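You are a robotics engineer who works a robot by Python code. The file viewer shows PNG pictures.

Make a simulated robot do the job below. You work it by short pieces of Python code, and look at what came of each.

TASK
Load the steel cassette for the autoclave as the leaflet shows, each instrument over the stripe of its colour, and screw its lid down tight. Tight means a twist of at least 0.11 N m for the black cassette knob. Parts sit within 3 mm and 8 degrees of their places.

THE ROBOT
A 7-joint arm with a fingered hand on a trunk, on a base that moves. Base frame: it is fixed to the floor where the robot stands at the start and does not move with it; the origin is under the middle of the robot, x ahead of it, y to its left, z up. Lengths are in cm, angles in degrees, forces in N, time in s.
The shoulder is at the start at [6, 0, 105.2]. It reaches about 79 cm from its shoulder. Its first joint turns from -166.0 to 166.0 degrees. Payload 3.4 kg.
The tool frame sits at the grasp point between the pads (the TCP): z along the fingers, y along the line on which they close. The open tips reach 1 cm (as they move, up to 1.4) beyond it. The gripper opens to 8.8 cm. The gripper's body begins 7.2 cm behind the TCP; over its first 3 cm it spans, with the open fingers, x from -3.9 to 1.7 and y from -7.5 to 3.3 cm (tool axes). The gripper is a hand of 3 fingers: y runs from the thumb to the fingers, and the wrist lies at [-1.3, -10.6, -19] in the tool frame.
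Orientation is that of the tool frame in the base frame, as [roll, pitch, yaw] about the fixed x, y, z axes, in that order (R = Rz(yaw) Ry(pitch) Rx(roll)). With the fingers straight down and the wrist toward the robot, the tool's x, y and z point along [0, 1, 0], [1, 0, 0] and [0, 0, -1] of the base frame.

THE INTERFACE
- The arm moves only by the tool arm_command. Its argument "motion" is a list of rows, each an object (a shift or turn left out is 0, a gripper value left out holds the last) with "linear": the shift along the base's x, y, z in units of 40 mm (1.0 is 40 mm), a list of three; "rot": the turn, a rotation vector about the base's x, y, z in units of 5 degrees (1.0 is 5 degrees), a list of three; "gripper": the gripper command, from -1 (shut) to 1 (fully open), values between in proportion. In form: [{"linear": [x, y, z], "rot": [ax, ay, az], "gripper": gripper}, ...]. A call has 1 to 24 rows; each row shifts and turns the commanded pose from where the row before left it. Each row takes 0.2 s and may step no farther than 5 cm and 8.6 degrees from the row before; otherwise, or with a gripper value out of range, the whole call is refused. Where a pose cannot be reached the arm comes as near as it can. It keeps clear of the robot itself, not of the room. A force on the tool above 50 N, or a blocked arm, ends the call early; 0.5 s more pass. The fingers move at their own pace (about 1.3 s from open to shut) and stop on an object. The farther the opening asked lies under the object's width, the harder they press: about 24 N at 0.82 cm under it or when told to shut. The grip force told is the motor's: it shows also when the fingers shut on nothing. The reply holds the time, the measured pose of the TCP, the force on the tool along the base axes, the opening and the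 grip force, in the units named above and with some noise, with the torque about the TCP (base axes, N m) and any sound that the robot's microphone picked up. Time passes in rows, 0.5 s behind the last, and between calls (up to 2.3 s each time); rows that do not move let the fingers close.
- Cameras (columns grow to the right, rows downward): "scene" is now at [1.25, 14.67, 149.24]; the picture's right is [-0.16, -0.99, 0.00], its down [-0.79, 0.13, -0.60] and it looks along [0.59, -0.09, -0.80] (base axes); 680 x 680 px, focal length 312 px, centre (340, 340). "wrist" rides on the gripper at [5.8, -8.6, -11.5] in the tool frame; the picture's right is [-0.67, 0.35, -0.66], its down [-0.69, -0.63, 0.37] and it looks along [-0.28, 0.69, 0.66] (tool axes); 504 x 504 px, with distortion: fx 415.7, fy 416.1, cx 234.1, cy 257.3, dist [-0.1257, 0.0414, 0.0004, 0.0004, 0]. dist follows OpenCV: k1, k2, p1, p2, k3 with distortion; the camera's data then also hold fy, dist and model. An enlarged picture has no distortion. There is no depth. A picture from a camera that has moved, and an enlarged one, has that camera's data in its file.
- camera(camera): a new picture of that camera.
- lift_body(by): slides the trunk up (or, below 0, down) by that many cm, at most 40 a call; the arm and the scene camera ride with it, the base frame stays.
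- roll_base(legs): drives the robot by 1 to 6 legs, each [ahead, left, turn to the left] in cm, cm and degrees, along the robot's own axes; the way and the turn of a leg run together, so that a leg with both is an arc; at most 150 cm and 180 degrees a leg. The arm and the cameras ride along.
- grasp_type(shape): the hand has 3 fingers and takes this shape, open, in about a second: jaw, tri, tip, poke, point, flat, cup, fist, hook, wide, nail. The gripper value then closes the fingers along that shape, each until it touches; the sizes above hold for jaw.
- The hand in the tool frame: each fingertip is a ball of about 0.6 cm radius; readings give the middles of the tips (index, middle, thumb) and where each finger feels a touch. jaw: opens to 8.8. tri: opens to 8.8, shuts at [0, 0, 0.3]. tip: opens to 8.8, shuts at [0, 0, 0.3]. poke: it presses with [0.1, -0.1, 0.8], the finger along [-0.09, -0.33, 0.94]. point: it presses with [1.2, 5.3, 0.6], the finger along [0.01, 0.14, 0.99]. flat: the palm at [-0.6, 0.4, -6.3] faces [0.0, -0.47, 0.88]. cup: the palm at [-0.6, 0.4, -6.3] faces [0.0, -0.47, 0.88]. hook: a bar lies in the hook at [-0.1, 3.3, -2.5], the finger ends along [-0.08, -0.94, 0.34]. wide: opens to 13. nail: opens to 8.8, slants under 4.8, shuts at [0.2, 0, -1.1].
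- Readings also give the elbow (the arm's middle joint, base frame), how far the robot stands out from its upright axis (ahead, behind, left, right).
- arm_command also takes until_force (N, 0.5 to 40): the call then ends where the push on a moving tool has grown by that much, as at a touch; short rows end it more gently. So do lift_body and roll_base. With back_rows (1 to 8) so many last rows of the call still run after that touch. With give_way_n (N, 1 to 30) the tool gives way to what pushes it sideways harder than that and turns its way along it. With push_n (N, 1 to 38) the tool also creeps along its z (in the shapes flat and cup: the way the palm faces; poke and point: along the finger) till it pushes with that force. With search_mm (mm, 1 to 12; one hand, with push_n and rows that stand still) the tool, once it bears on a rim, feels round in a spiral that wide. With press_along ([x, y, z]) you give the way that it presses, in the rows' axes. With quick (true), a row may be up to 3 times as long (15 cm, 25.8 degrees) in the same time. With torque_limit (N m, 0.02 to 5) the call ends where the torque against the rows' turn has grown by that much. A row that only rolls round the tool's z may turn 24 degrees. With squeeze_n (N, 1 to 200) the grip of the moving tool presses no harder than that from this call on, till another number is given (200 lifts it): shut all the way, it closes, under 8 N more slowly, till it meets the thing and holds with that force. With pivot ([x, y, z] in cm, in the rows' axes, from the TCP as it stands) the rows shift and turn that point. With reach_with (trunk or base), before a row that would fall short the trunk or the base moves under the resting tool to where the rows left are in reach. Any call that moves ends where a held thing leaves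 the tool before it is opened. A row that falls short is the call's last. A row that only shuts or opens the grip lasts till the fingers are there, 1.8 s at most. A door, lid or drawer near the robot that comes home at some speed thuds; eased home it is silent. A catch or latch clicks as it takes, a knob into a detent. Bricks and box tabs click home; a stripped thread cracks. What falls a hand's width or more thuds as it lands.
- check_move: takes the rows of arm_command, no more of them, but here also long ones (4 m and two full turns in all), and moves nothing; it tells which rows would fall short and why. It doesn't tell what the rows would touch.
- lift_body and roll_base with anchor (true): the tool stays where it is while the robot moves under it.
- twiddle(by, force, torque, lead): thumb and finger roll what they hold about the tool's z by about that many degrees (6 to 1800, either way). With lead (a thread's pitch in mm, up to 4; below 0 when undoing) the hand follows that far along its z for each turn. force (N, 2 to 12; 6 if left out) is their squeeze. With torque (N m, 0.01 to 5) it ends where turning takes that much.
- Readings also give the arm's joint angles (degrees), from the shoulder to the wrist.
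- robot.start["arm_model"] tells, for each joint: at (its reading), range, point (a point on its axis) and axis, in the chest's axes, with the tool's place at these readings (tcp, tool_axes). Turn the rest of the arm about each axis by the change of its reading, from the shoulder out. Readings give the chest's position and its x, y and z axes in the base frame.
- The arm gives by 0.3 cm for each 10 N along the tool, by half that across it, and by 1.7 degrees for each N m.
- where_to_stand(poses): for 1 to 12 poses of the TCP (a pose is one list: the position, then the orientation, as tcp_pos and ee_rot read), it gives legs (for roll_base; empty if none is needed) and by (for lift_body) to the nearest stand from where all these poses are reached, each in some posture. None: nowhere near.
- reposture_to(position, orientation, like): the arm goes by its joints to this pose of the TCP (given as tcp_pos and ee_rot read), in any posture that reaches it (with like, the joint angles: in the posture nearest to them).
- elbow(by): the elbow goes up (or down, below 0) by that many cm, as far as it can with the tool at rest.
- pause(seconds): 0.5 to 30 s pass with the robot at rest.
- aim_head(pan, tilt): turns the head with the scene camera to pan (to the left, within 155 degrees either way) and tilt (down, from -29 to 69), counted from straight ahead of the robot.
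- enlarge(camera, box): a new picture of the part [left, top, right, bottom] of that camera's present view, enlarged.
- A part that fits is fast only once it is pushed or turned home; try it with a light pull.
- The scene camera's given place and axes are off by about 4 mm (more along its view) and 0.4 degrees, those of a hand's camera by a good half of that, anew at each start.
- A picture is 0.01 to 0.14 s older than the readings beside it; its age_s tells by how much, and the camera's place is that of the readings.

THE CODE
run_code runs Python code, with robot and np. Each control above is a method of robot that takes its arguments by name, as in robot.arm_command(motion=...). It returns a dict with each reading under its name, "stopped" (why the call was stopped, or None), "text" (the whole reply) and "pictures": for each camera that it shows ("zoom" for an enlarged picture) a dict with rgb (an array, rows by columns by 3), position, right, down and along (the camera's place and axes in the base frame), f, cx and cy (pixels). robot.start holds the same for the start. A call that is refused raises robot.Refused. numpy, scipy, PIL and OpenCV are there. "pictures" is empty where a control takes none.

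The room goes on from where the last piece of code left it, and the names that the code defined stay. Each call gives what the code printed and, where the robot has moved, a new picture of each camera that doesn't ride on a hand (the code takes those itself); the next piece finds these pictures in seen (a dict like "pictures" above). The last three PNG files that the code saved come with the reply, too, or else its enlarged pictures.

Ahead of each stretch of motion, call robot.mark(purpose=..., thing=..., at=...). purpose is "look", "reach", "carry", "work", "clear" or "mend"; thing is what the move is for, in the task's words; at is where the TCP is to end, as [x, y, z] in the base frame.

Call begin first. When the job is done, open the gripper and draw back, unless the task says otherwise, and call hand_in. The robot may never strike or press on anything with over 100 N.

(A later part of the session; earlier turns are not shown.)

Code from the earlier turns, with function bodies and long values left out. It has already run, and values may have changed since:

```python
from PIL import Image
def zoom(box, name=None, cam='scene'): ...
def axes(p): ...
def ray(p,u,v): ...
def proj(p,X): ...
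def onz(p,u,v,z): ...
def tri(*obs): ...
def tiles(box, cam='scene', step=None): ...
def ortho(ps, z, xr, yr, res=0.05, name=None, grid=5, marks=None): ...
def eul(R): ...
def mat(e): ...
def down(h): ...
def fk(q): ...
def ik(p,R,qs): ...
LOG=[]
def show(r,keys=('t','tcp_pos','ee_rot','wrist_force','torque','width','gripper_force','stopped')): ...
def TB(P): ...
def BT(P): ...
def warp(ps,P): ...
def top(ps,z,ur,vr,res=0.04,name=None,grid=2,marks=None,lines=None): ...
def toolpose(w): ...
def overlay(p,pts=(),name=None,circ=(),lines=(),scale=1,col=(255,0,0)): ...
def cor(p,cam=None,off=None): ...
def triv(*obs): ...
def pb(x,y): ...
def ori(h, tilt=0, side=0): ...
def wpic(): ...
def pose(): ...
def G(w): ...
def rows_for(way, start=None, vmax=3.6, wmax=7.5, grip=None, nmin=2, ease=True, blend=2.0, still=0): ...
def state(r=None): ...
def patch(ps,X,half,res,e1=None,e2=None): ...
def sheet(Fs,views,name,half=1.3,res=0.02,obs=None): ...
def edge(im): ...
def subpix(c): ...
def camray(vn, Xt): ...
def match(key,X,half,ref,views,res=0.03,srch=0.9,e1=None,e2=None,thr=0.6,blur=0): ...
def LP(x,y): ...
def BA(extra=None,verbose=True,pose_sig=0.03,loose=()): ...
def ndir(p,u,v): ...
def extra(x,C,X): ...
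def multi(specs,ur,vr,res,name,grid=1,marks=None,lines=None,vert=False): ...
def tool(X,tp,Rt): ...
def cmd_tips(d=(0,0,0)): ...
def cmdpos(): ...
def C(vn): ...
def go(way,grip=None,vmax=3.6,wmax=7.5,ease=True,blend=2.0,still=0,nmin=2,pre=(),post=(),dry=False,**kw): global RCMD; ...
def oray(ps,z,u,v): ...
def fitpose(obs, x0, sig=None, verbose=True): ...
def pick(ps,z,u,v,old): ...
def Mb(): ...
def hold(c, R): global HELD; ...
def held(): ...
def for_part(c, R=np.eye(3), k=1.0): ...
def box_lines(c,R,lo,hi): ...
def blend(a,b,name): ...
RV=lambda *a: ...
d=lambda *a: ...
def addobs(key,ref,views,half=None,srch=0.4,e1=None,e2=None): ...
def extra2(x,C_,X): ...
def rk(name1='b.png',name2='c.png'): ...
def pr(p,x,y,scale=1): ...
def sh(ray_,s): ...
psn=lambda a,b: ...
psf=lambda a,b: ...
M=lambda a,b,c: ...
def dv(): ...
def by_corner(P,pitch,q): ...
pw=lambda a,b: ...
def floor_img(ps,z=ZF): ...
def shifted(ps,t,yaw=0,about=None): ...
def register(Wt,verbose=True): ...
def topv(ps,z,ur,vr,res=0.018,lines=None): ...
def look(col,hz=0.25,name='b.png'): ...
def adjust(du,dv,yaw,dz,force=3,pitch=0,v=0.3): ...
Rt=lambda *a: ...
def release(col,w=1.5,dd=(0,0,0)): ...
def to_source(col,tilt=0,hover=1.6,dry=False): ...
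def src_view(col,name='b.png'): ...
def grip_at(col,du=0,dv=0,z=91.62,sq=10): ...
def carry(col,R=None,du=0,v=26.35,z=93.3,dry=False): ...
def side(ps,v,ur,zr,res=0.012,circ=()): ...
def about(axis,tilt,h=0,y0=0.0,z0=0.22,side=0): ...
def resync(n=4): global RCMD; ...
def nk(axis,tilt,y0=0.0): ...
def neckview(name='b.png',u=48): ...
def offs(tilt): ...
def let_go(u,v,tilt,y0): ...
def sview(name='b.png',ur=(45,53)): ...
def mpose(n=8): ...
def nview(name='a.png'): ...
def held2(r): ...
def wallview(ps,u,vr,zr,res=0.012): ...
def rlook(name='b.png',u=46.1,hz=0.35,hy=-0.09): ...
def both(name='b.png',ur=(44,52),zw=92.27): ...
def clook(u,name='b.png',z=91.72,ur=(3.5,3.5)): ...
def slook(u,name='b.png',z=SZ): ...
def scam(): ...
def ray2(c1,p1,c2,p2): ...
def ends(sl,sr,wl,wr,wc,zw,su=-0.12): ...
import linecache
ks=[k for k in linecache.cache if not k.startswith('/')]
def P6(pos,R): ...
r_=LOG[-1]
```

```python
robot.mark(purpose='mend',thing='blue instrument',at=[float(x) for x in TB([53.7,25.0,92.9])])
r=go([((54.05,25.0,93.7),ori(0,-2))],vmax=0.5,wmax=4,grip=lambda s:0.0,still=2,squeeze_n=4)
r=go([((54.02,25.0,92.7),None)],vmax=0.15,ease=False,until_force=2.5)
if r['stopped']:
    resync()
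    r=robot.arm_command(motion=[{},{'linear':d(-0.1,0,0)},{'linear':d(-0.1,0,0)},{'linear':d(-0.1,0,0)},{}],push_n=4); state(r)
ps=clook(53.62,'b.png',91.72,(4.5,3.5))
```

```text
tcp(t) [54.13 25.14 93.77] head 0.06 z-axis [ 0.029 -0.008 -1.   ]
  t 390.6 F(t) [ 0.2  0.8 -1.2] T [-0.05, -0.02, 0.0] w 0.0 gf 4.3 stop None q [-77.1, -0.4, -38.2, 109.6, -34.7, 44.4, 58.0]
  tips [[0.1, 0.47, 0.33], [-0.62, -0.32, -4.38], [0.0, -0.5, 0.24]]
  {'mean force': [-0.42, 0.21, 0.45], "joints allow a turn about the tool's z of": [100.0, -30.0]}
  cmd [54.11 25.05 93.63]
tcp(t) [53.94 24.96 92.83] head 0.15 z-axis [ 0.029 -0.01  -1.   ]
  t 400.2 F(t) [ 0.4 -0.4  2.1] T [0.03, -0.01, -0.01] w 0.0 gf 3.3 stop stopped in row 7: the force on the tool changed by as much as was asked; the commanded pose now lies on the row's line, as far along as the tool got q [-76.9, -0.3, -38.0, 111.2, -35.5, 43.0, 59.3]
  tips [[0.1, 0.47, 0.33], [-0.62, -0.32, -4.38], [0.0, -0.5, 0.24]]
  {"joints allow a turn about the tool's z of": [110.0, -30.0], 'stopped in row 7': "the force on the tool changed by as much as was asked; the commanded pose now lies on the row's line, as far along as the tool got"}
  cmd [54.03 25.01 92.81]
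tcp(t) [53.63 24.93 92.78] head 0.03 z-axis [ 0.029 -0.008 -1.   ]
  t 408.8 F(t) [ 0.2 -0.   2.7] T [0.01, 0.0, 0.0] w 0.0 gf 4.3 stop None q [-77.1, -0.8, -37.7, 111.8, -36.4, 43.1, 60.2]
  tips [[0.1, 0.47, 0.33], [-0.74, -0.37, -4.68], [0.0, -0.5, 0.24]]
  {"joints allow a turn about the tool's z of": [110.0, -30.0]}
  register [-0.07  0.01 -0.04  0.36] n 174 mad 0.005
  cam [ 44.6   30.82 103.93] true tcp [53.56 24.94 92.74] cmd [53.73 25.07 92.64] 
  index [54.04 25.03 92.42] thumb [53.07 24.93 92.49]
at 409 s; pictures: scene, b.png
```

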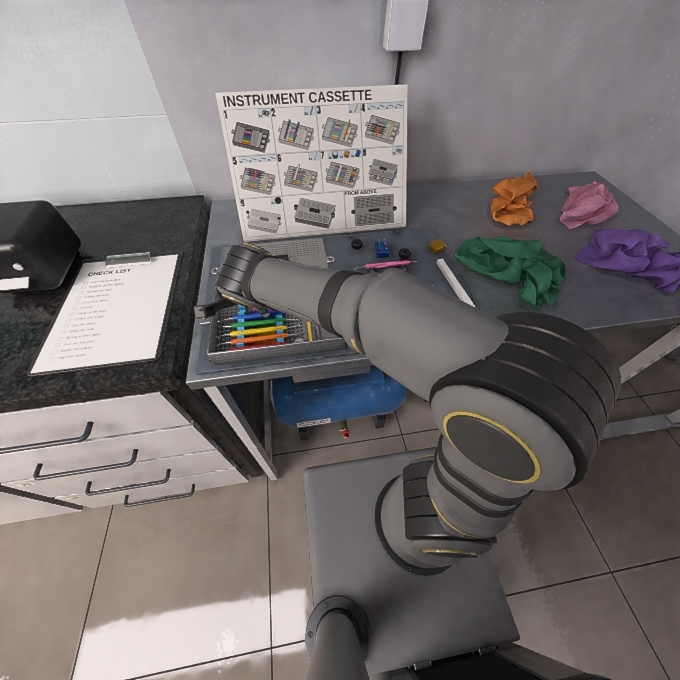

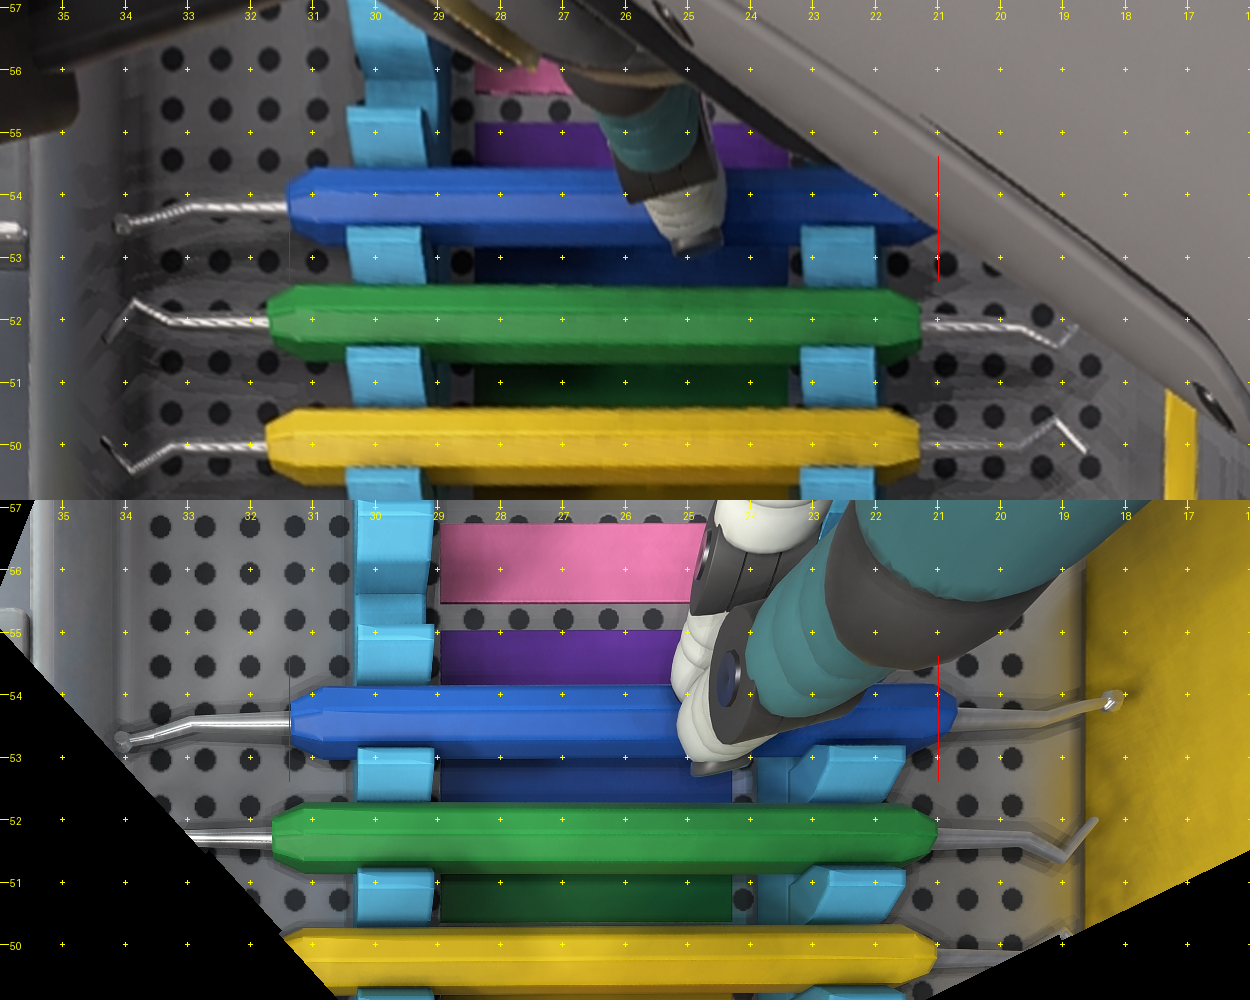

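```python
resync()
pg,Rg=about((51.27,-2.1-1.9,91.42),-40); zg=BT(Rg[:,2])
robot.mark(purpose='reach',thing='black instrument',at=[float(x) for x in TB(pg)])
p=BT(cmdpos())
r=go([(p+[0,0,2.2],None),((53.5,21.5,98),None),((53,14,98.3),ori(0,-8))],grip=lambda s:1.5 if s>0.4 else None,squeeze_n=15)
r=robot.lift_body(by=-16,anchor=True); state(r); resync(); print(BT(r['elbow']))
way=[((50,2,98.3),ori(0,-32)),(pg-5.2*zg,Rg),(pg-3*zg,None)]
go(way,dry=True)
```

```text
tcp(t) [52.84 13.76 98.29] head 0.27 z-axis [ 0.141 -0.001 -0.99 ]
  t 410.7 F(t) [-0.5 -0.3  0.2] T [0.02, -0.05, 0.02] w 1.42 gf 0.0 stop None q [-68.1, -27.2, -34.7, 123.5, -52.0, 48.0, 55.9]
  tips [[0.09, 1.23, 0.45], [-0.7, -0.28, -3.92], [0.02, -1.38, 0.15]]
  {"joints allow a turn about the tool's z of": [140.0, -160.0]}
  cmd [52.99 13.96 98.4 ]
tcp(t) [52.87 13.67 98.41] head 0.34 z-axis [ 0.139 -0.001 -0.99 ]
  t 413.6 F(t) [ 0.1  1.1 -0.2] T [-0.03, -0.04, 0.01] w 1.42 gf 0.0 stop None q [-76.0, -21.7, -35.6, 88.8, -40.2, 72.3, 37.4]
  tips [[0.09, 1.23, 0.45], [-0.7, -0.28, -3.92], [0.02, -1.38, 0.15]]
[ 16.98   -4.668 102.74 ]
9 every row is in reach
fingertips at the last pose, as now bent (base frame): [[50.2, 6.7, 94.4], [46.3, 5.1, 96.7], [48.0, 6.2, 92.8]]
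at 414 s; pictures: scene
```

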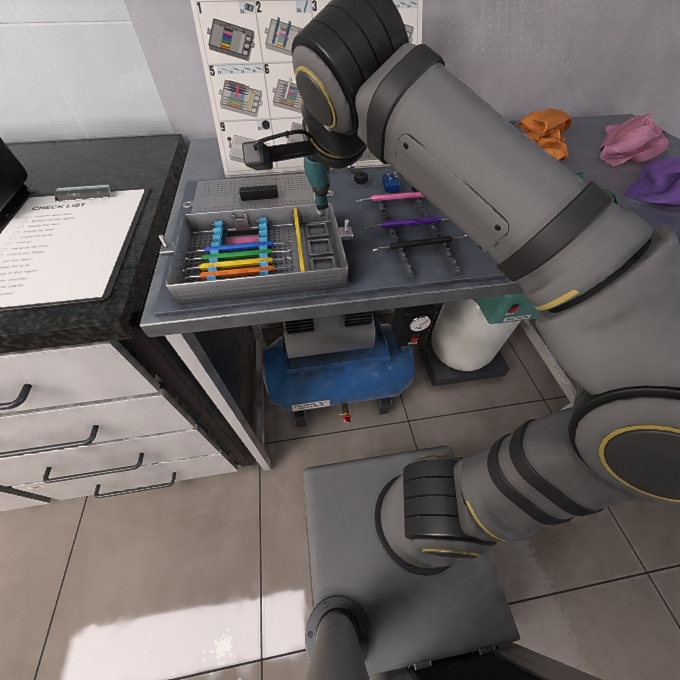

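```python
St=tiles([360,170,480,290]); Sp=cor(St); print(scam())
Image.fromarray(np.vstack([topv(Sp,91.42,(42,60),(-12,8),0.02)])).save('a.png')
St2=tiles([160,190,360,300]); Sp2=cor(St2)
Image.fromarray(np.vstack([topv(Sp2,91.72,(44,62),(10,37),0.022)])).save('b.png')
```

```text
[ 12.037  17.566 121.736]
at 414 s; pictures: a.png, b.png
```

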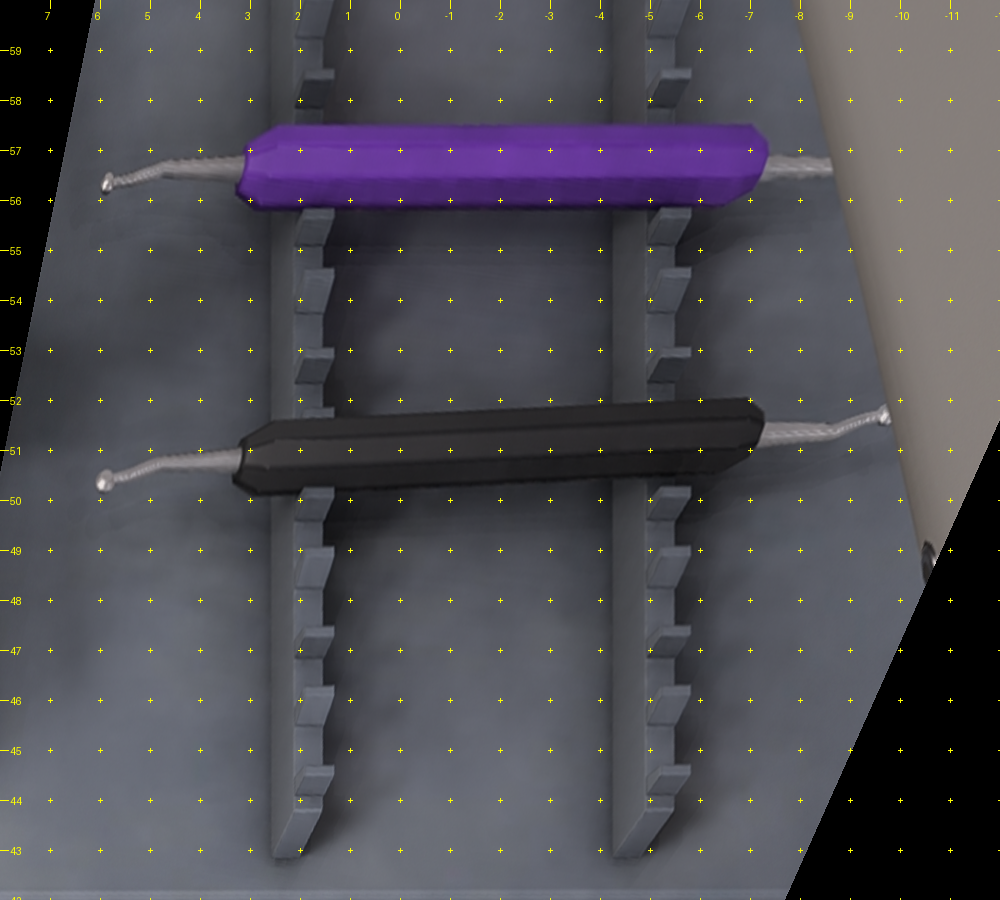

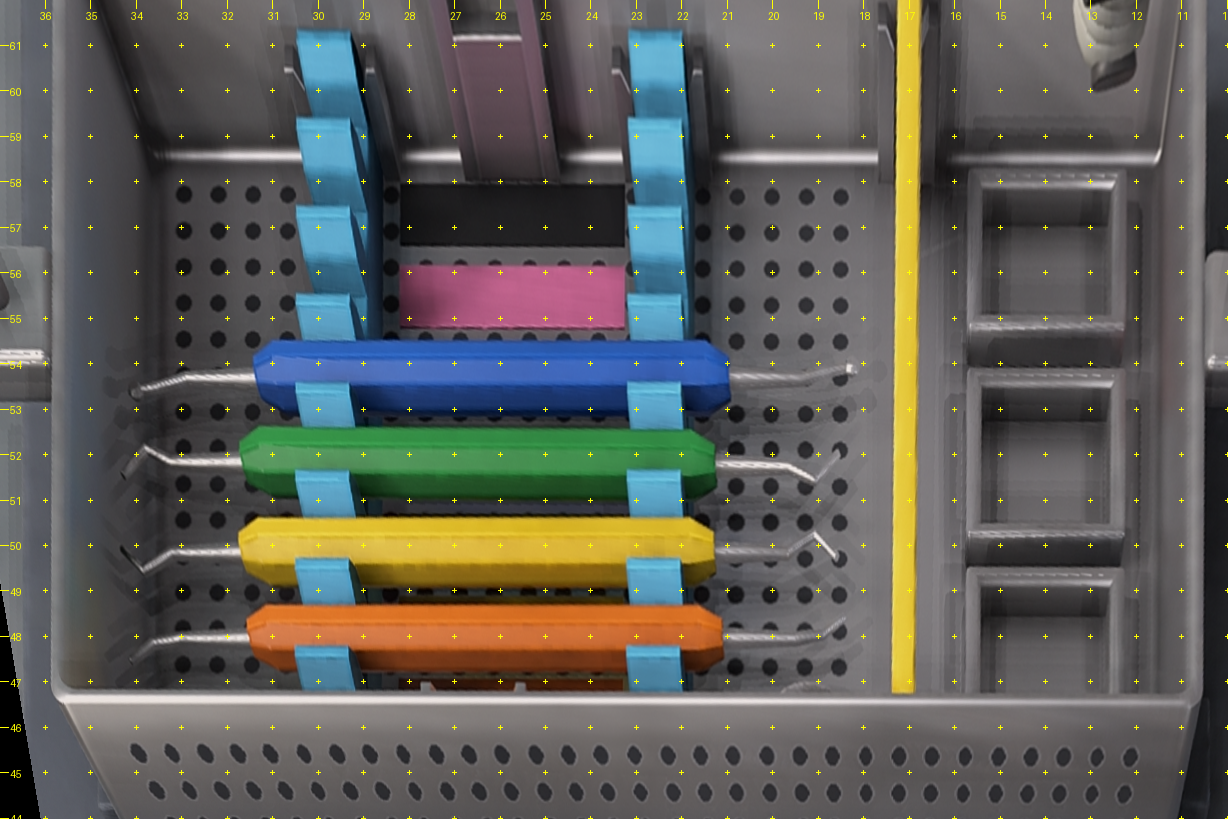

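```python
pg,Rg=about((51.39,-3.9,91.42),-41,2.6); zg=BT(Rg[:,2]); print(pg)
robot.mark(purpose='reach',thing='black instrument',at=[float(x) for x in TB(pg)])
way=[((50,2,98.3),ori(1,-32)),(pg-5.2*zg,Rg),(pg-2.2*zg,None)]
r=go(way,still=2); print(BT(r['elbow']))
Wt=tiles([0,100,400,504],'wrist'); Wp=cor(Wt); print('cam',BT(Wp[0]['position']).round(2))
Image.fromarray(topv(Wp,91.42,(44,60),(-11,7),0.016)).save('a.png')
Image.fromarray(wpic()['rgb']).save('b.png')
```

```text
[51.246 -3.907 91.586]
tcp(t) [49.9  -4.08 93.26] head 2.45 z-axis [ 0.655  0.031 -0.755]
  t 416.6 F(t) [ 0.9  0.5 -1. ] T [0.0, -0.04, 0.0] w 1.42 gf 0.1 stop None q [-47.1, -69.7, -35.0, 136.2, -70.0, 34.4, 35.2]
  tips [[0.09, 1.23, 0.45], [-0.7, -0.28, -3.92], [0.02, -1.38, 0.15]]
  {'mean force': [0.29, 0.25, -0.11], "joints allow a turn about the tool's z of": [0.0, -200.0]}
  cmd [49.78 -3.97 93.25]
[  1.959 -15.828  89.3  ]
cam [35.62  1.13 96.32]
at 417 s; pictures: scene, a.png, b.png
```

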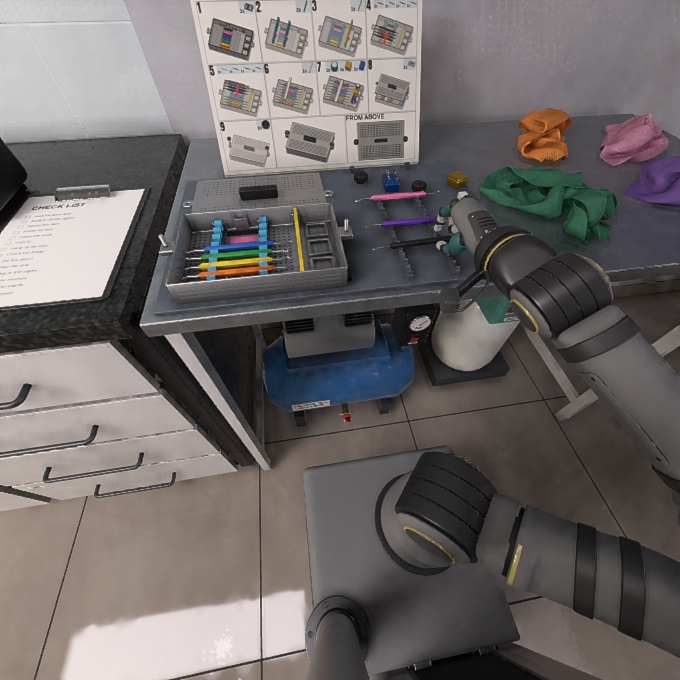

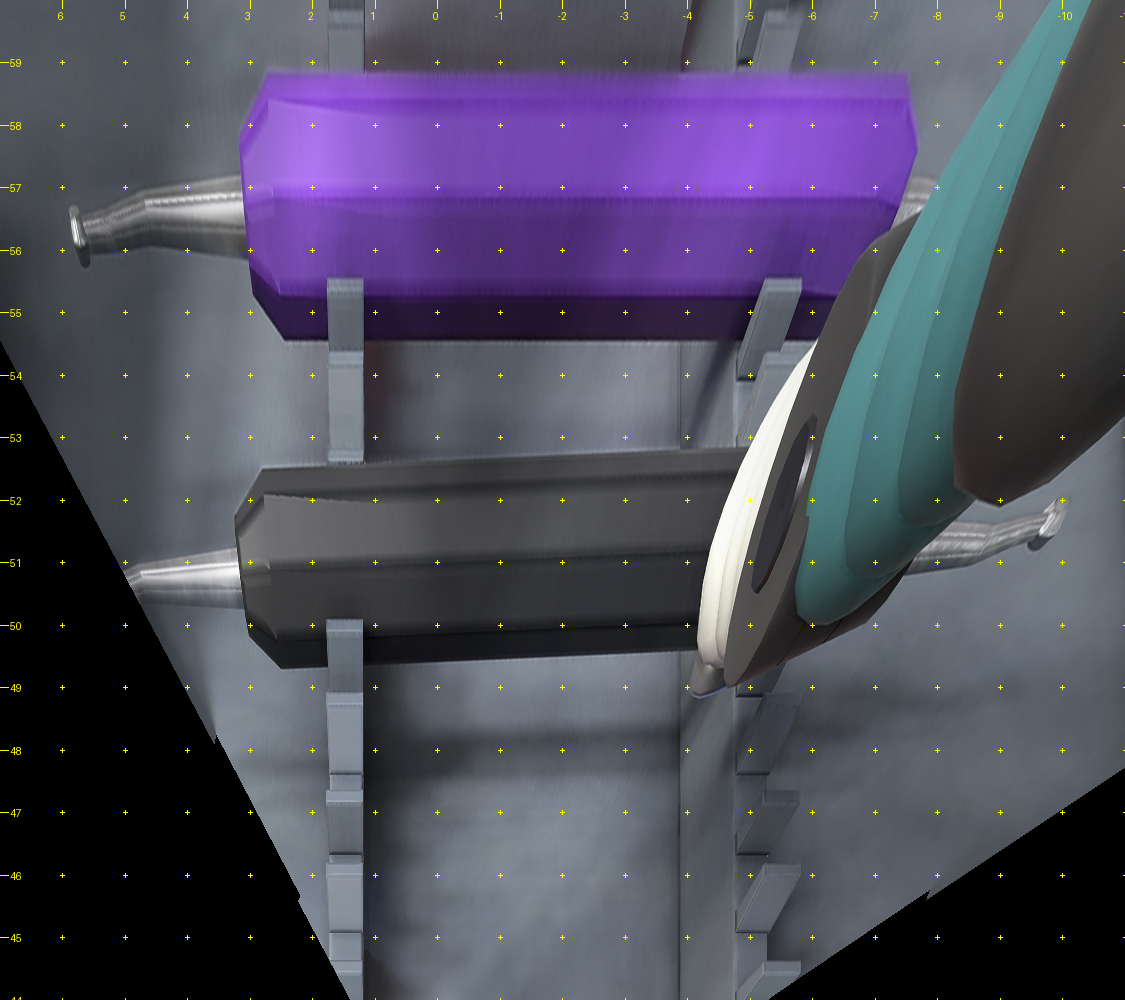

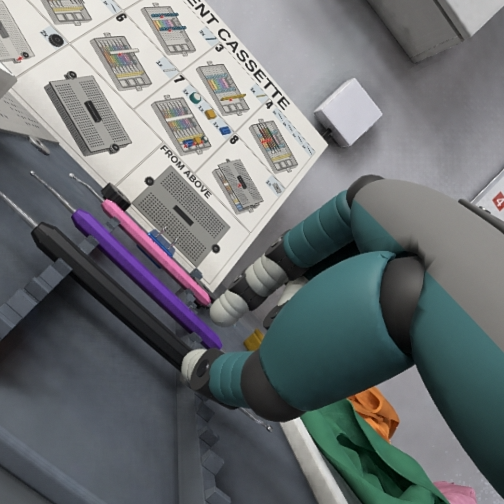

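```python
St=tiles([385,190,490,290]); Sp=cor(St)
def sidev(ps,v,ur,zr,extra=(),res=0.012):
    tp,Rm=pose(); T=BT(tp)+BT(np.array(LOG[-1]['fingertips'])@Rm.T); print(T.round(2))
    return np.array(side(ps,v,ur,zr,res,[(T[0,0],T[0,2],0.45),(T[2,0],T[2,2],0.45)]+list(extra)))
a=sidev(Sp,-4.0,(44,56),(88.5,97.5),[(51.39,91.42,0.5)])
Image.fromarray(a).save('a.png')
z_=zoom([415,205,475,265]); Image.fromarray(z_['rgb']).save('b.png')
```

```text
[[51.12 -3.94 93.73]
 [47.15 -4.91 96.04]
 [48.95 -4.1  92.24]]
at 417 s; pictures: a.png, b.png
```

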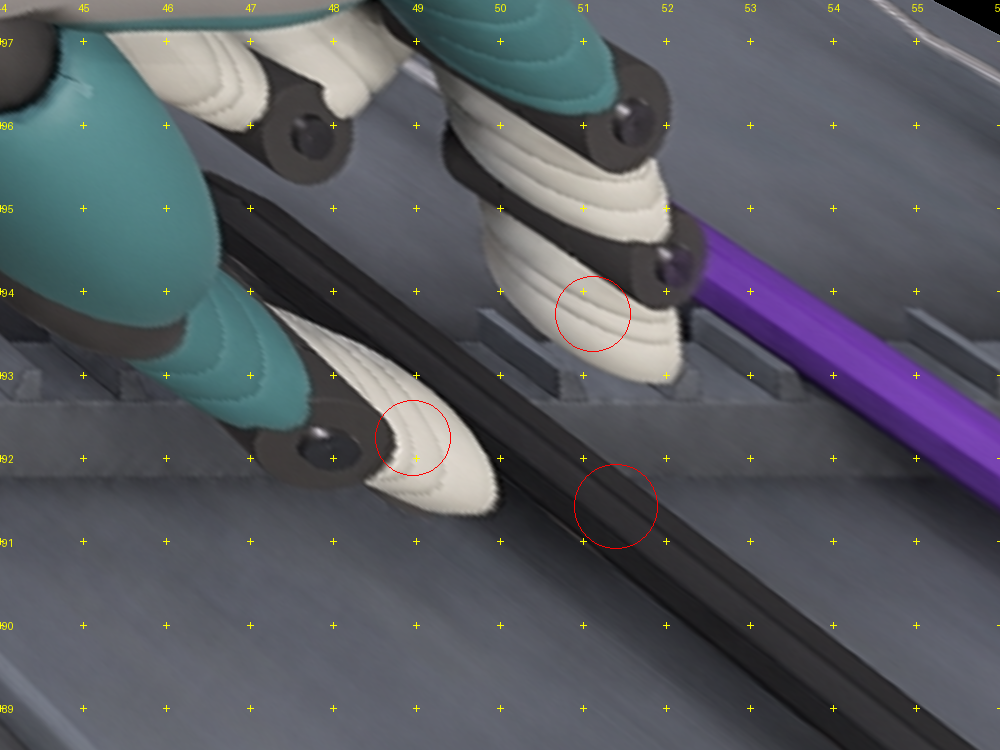

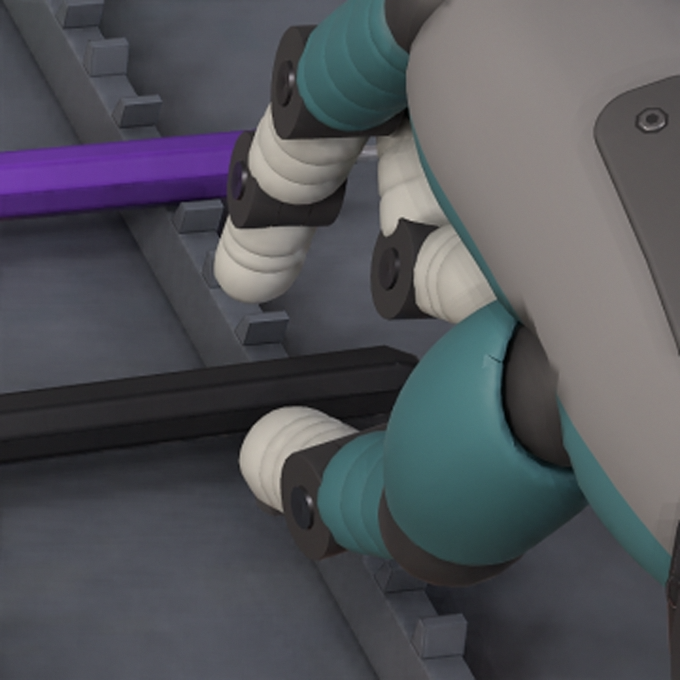

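```python
r=go([(pg+[0,0,-0.02],None)],vmax=0.6,blend=0.1,still=2,until_force=4)
if not r['stopped']:
    r=robot.arm_command(motion=[{'gripper':-1},{},{}],squeeze_n=15); state(r)
Wt=tiles([0,100,400,504],'wrist'); Wp=cor(Wt); print('cam',BT(Wp[0]['position']).round(2))
St=tiles([365,200,470,280]); Sp=cor(St)
Image.fromarray(np.vstack([topv(Sp,91.42,(47,55),(-11,7),0.016),topv(Wp,91.42,(47,55),(-11,7),0.016)])).save('a.png')
```

```text
tcp(t) [51.29 -3.98 91.67] head 2.60 z-axis [ 0.655  0.03  -0.755]
  t 418.2 F(t) [ 0.5 -0.  -0.1] T [0.06, 0.01, -0.02] w 1.42 gf 0.0 stop None q [-46.2, -66.5, -38.3, 137.6, -74.0, 29.2, 38.9]
  tips [[0.09, 1.23, 0.45], [-0.7, -0.28, -3.92], [0.02, -1.38, 0.15]]
  {'mean force': [-0.08, -0.35, -0.34], "joints allow a turn about the tool's z of": [0.0, -200.0]}
  cmd [51.23 -3.91 91.57]
tcp(t) [51.29 -3.98 91.68] head 2.56 z-axis [ 0.655  0.031 -0.755]
  t 419.6 F(t) [ 0.5 -0.   0.5] T [-0.01, -0.04, -0.04] w 0.51 gf 14.7 stop None q [-46.2, -66.5, -38.3, 137.6, -74.0, 29.2, 38.9]
  tips [[0.14, 0.62, 0.25], [-0.71, -0.33, -4.55], [0.03, -0.98, 0.28]]
  {'mean force': [0.29, -0.1, 0.03], 'touch': [[0.08, 0.35, 0.28], None, [0.03, -0.65, 0.23]], "joints allow a turn about the tool's z of": [0.0, -200.0]}
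cam [37.01  1.22 94.73]
at 420 s; pictures: scene, a.png
```

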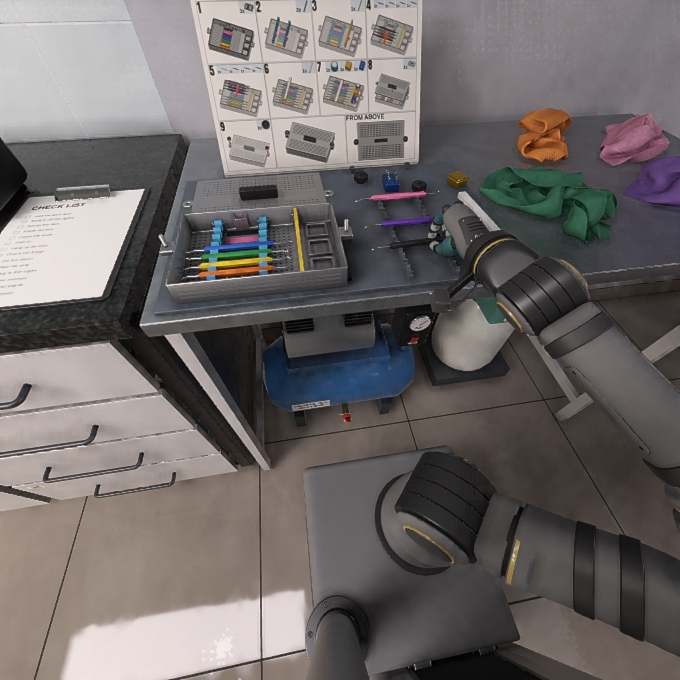

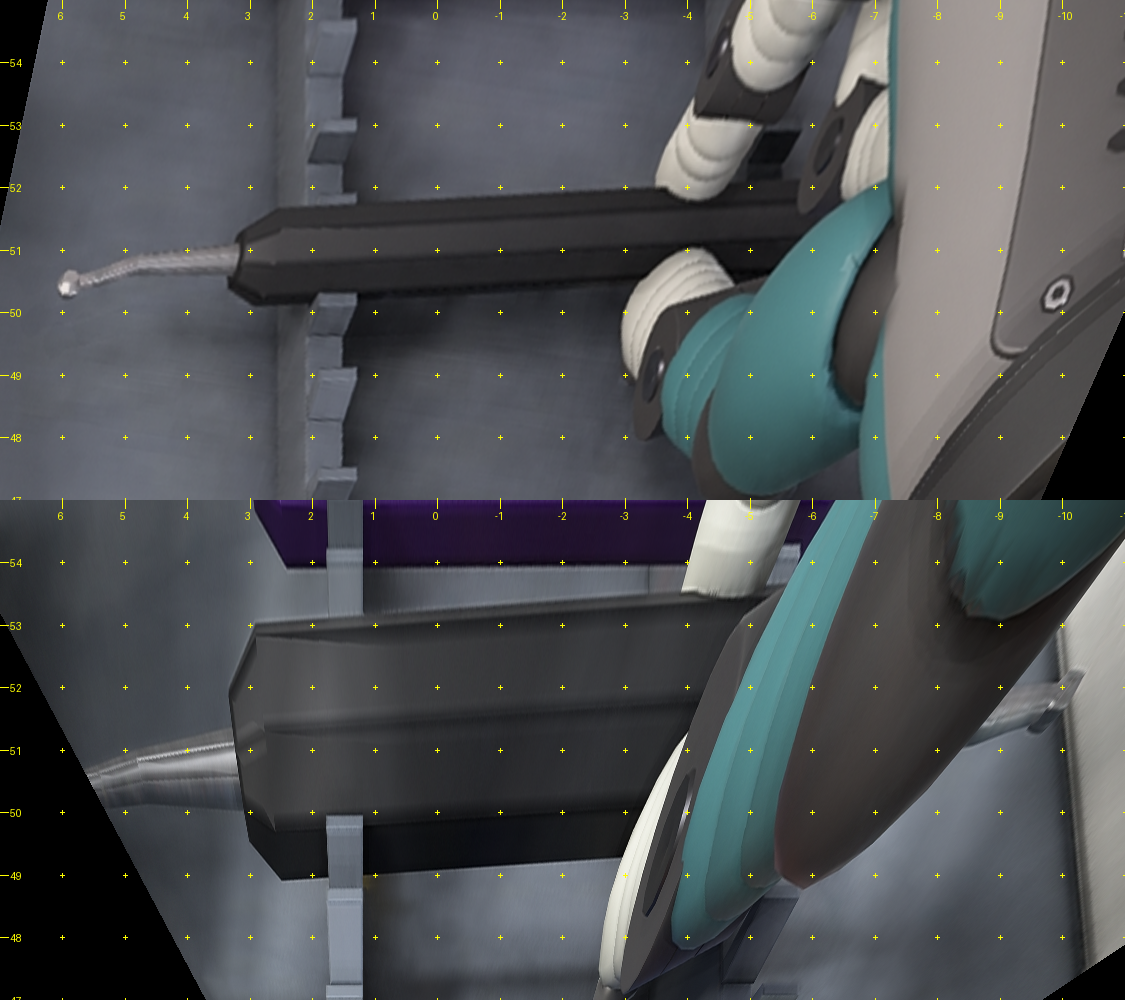

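```python
ph,Rh=about((59.05,24.4,93.55),-32,0,y0=-0.16,z0=0.26); print(ph)
robot.mark(purpose='carry',thing='black instrument',at=[float(x) for x in TB(ph+[0.4,0,-1.7])])
p=BT(cmdpos())
way=[(p+[0,0,2.3],None),((52,p[1]+3,98.2),None),((57.5,21.5,98.2),Rh),((ph[0]-0.6,ph[1],96.5),None),(ph,None)]
go(way,dry=True)
r=go(way,still=2); print(BT(r['elbow']))
def clook2(u,name='b.png',z=91.72,ur=(3.5,3.5),box=(170,190,320,290),wbox=(0,100,400,504),reg=True):
    St=tiles(list(box)); Sp=cor(St); Wt=tiles(list(wbox),'wrist')
    ps,t=register(Wt) if reg else (cor(Wt),np.zeros(4))
    tp,Rt_=pose(); tp=BT(tp)+t[:3]; tips=tp+BT(np.array(LOG[-1]['fingertips'])@Rt_.T)
    print('  cam',BT(ps[0]['position']).round(2),'true tcp',tp.round(2),'cmd',BT(cmdpos()).round(2),'\n  index',tips[0].round(2),'thumb',tips[2].round(2))
    U=(u-ur[0],u+ur[1]); L=[[(u-1,26.17+k),(u+1,26.17+k)] for k in (-5.19,5.19)]
    Image.fromarray(np.vstack([topv(Sp,91.72,U,(16,36),0.016,L),topv(ps,z,U,(16,36),0.016,L)])).save(name); return ps
ps=clook2(59.3,'b.png',93.35,(4,4.5))
Image.fromarray(wpic()['rgb']).save('a.png')
```

```text
[59.048 24.4   93.855]
13 every row is in reach
fingertips at the last pose, as now bent (base frame): [[53.3, 36.5, 93.9], [50.2, 35.0, 97.6], [51.9, 36.1, 93.1]]
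tcp(t) [59.21 24.58 94.02] head 0.15 z-axis [ 0.532  0.    -0.847]
  t 423.1 F(t) [ 0.1  1.  -0.2] T [0.0, 0.0, -0.02] w 0.46 gf 15.0 stop None q [-53.9, -8.3, -11.4, 103.1, -66.6, 44.1, 75.0]
  tips [[0.04, 0.66, 0.25], [-0.7, -0.18, -5.01], [0.1, -0.93, 0.26]]
  {'mean force': [0.39, 0.04, -0.42], 'touch': [[0.08, 0.33, 0.33], None, [0.11, -0.51, 0.22]], "joints allow a turn about the tool's z of": [100.0, -30.0]}
  cmd [59.09 24.46 93.85]
[ 17.164   1.991 104.   ]
  register [-0.19 -0.1  -0.06  0.36] n 68 mad 0.005
  cam [45.58 30.26 99.12] true tcp [59.01 24.48 93.96] cmd [59.09 24.46 93.85] 
  index [59.71 24.52 94.1 ] thumb [58.36 24.58 93.25]
at 423 s; pictures: scene, b.png, a.png
```

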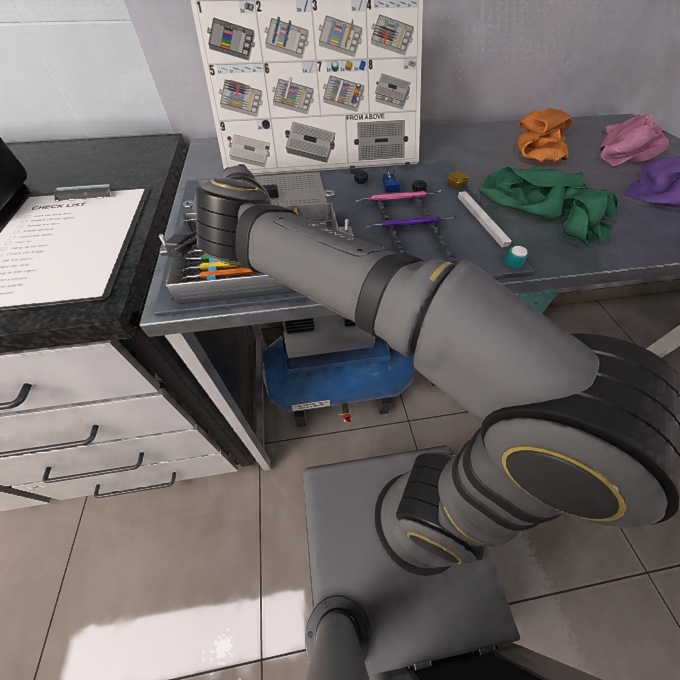

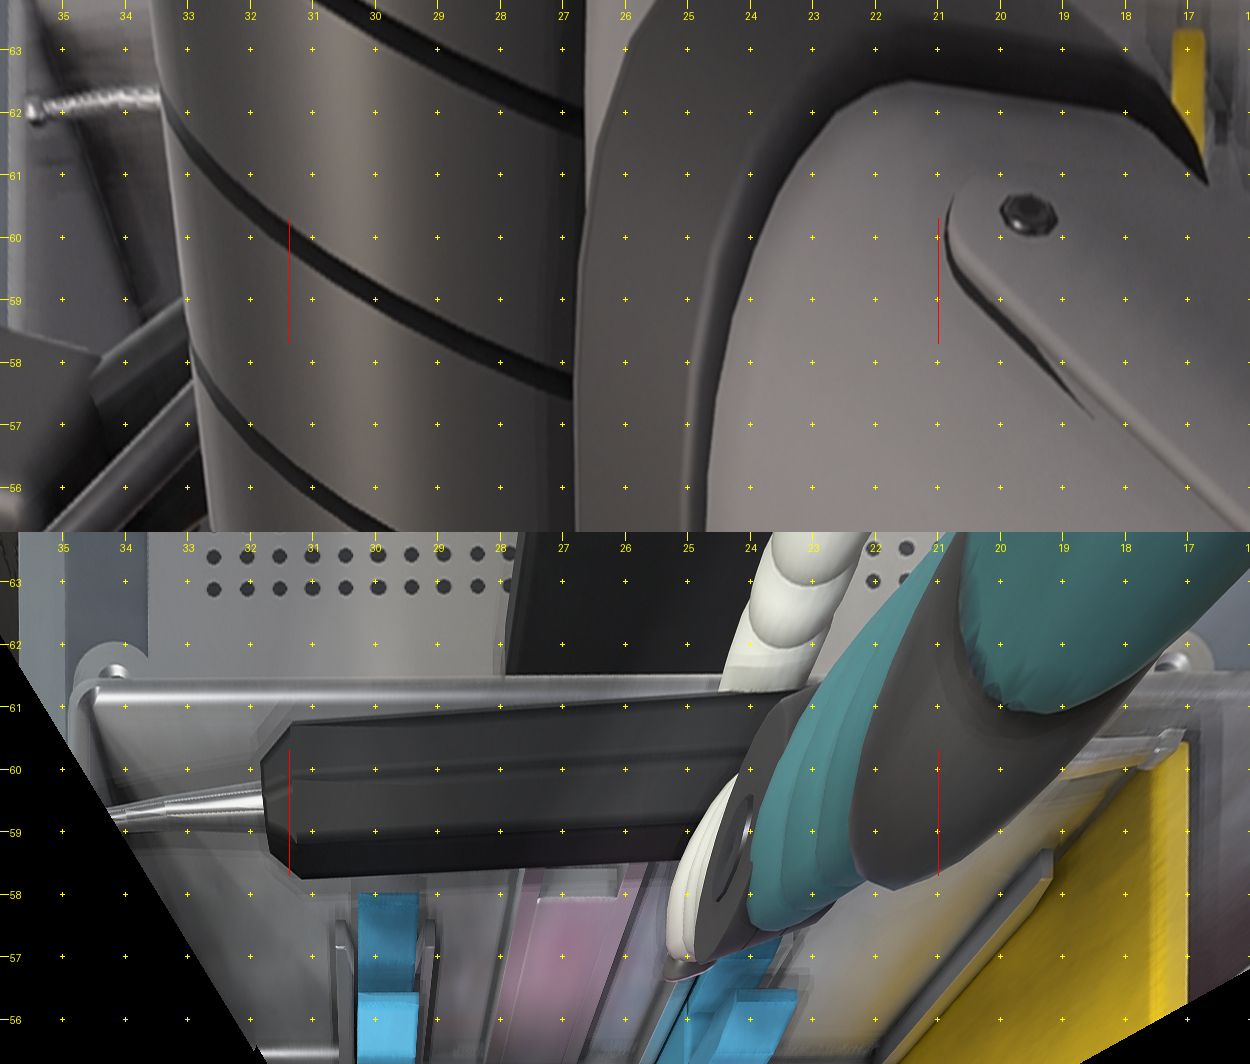

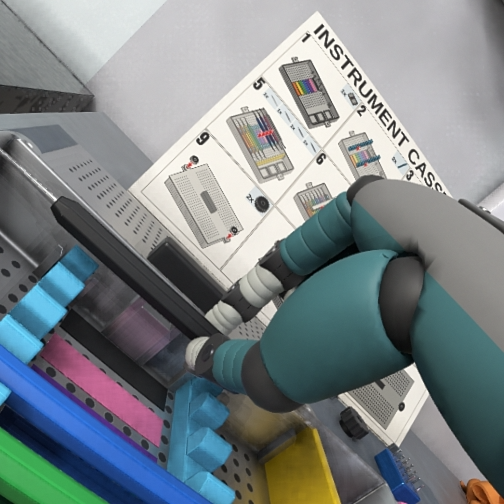

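```python
def rawmos(pl,scale=2.5,box=(0,120,300,440)):
    # mosaic of enlarged tiles in an undistorted pinhole view of the hand camera
    w=wpic(); A=axes(w); xs=np.arange(box[0],box[2],1/scale); ys=np.arange(box[1],box[3],1/scale); X,Y=np.meshgrid(xs,ys)
    return X,Y
i=[k for k in range(len(Wp))]
print(len(Wp),len(ps),Wp[0]['rgb'].shape)
Image.fromarray(np.vstack([np.hstack([Wp[k]['rgb'] for k in (0,1,5)]),np.hstack([ps[k]['rgb'] for k in (0,1,5)])])).save('a.png')
```

```text
16 16 (504, 504, 3)
at 423 s; pictures: a.png
```

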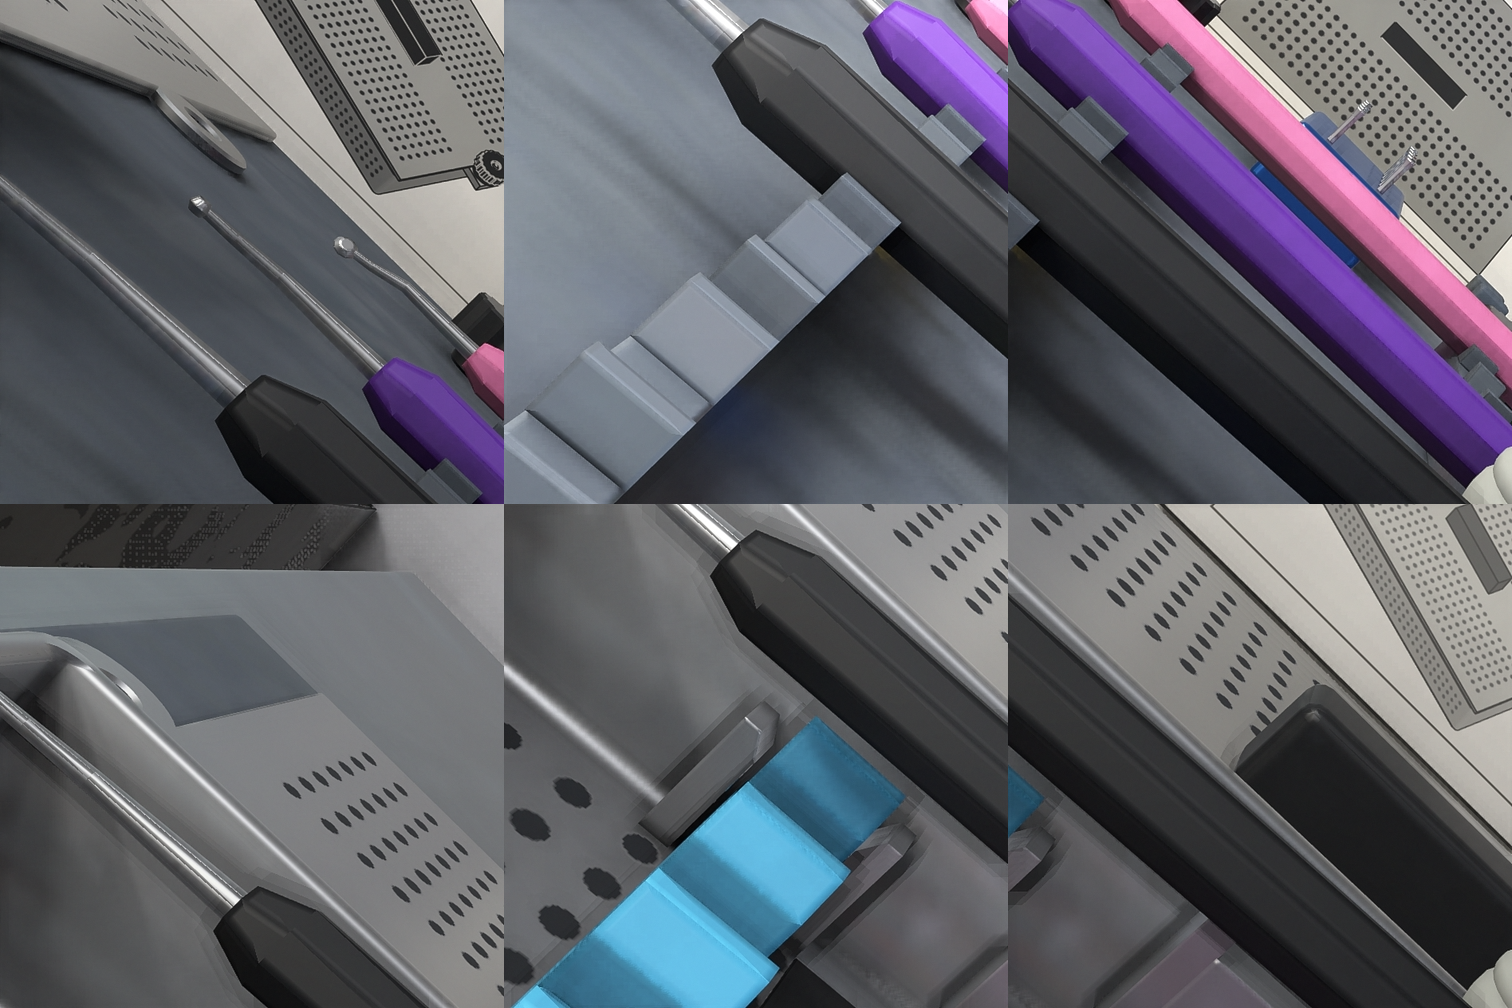

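```python
r=adjust(0.17,-0.33,0,-1.55,force=3,pitch=1.4,v=0.35)
ps=clook2(59.3,'b.png',92.15,(4,4.5))
Image.fromarray(wallview(ps,59.25,(20,35),(89.5,95))).save('a.png')
```

```text
tcp(t) [59.16 24.16 92.46] head -0.76 z-axis [ 0.529  0.025 -0.849]
  t 424.5 F(t) [ 1.6 -0.1  1.9] T [-0.02, -0.01, -0.01] w 0.46 gf 14.8 stop None q [-52.9, -8.8, -11.6, 106.3, -68.5, 41.5, 79.0]
  tips [[0.04, 0.66, 0.25], [-0.7, -0.18, -5.01], [0.1, -0.93, 0.26]]
  {'touch': [[0.11, 0.38, 0.25], None, [0.14, -0.46, 0.29]], "joints allow a turn about the tool's z of": [110.0, -30.0]}
  cmd [59.25 24.15 92.29]
  register [ 0.06 -0.04 -0.    0.35] n 55 mad 0.006
  cam [45.81 29.73 97.83] true tcp [59.22 24.12 92.46] cmd [59.25 24.15 92.29] 
  index [59.91 24.16 92.6 ] thumb [58.57 24.23 91.75]
at 425 s; pictures: scene, b.png, a.png
```

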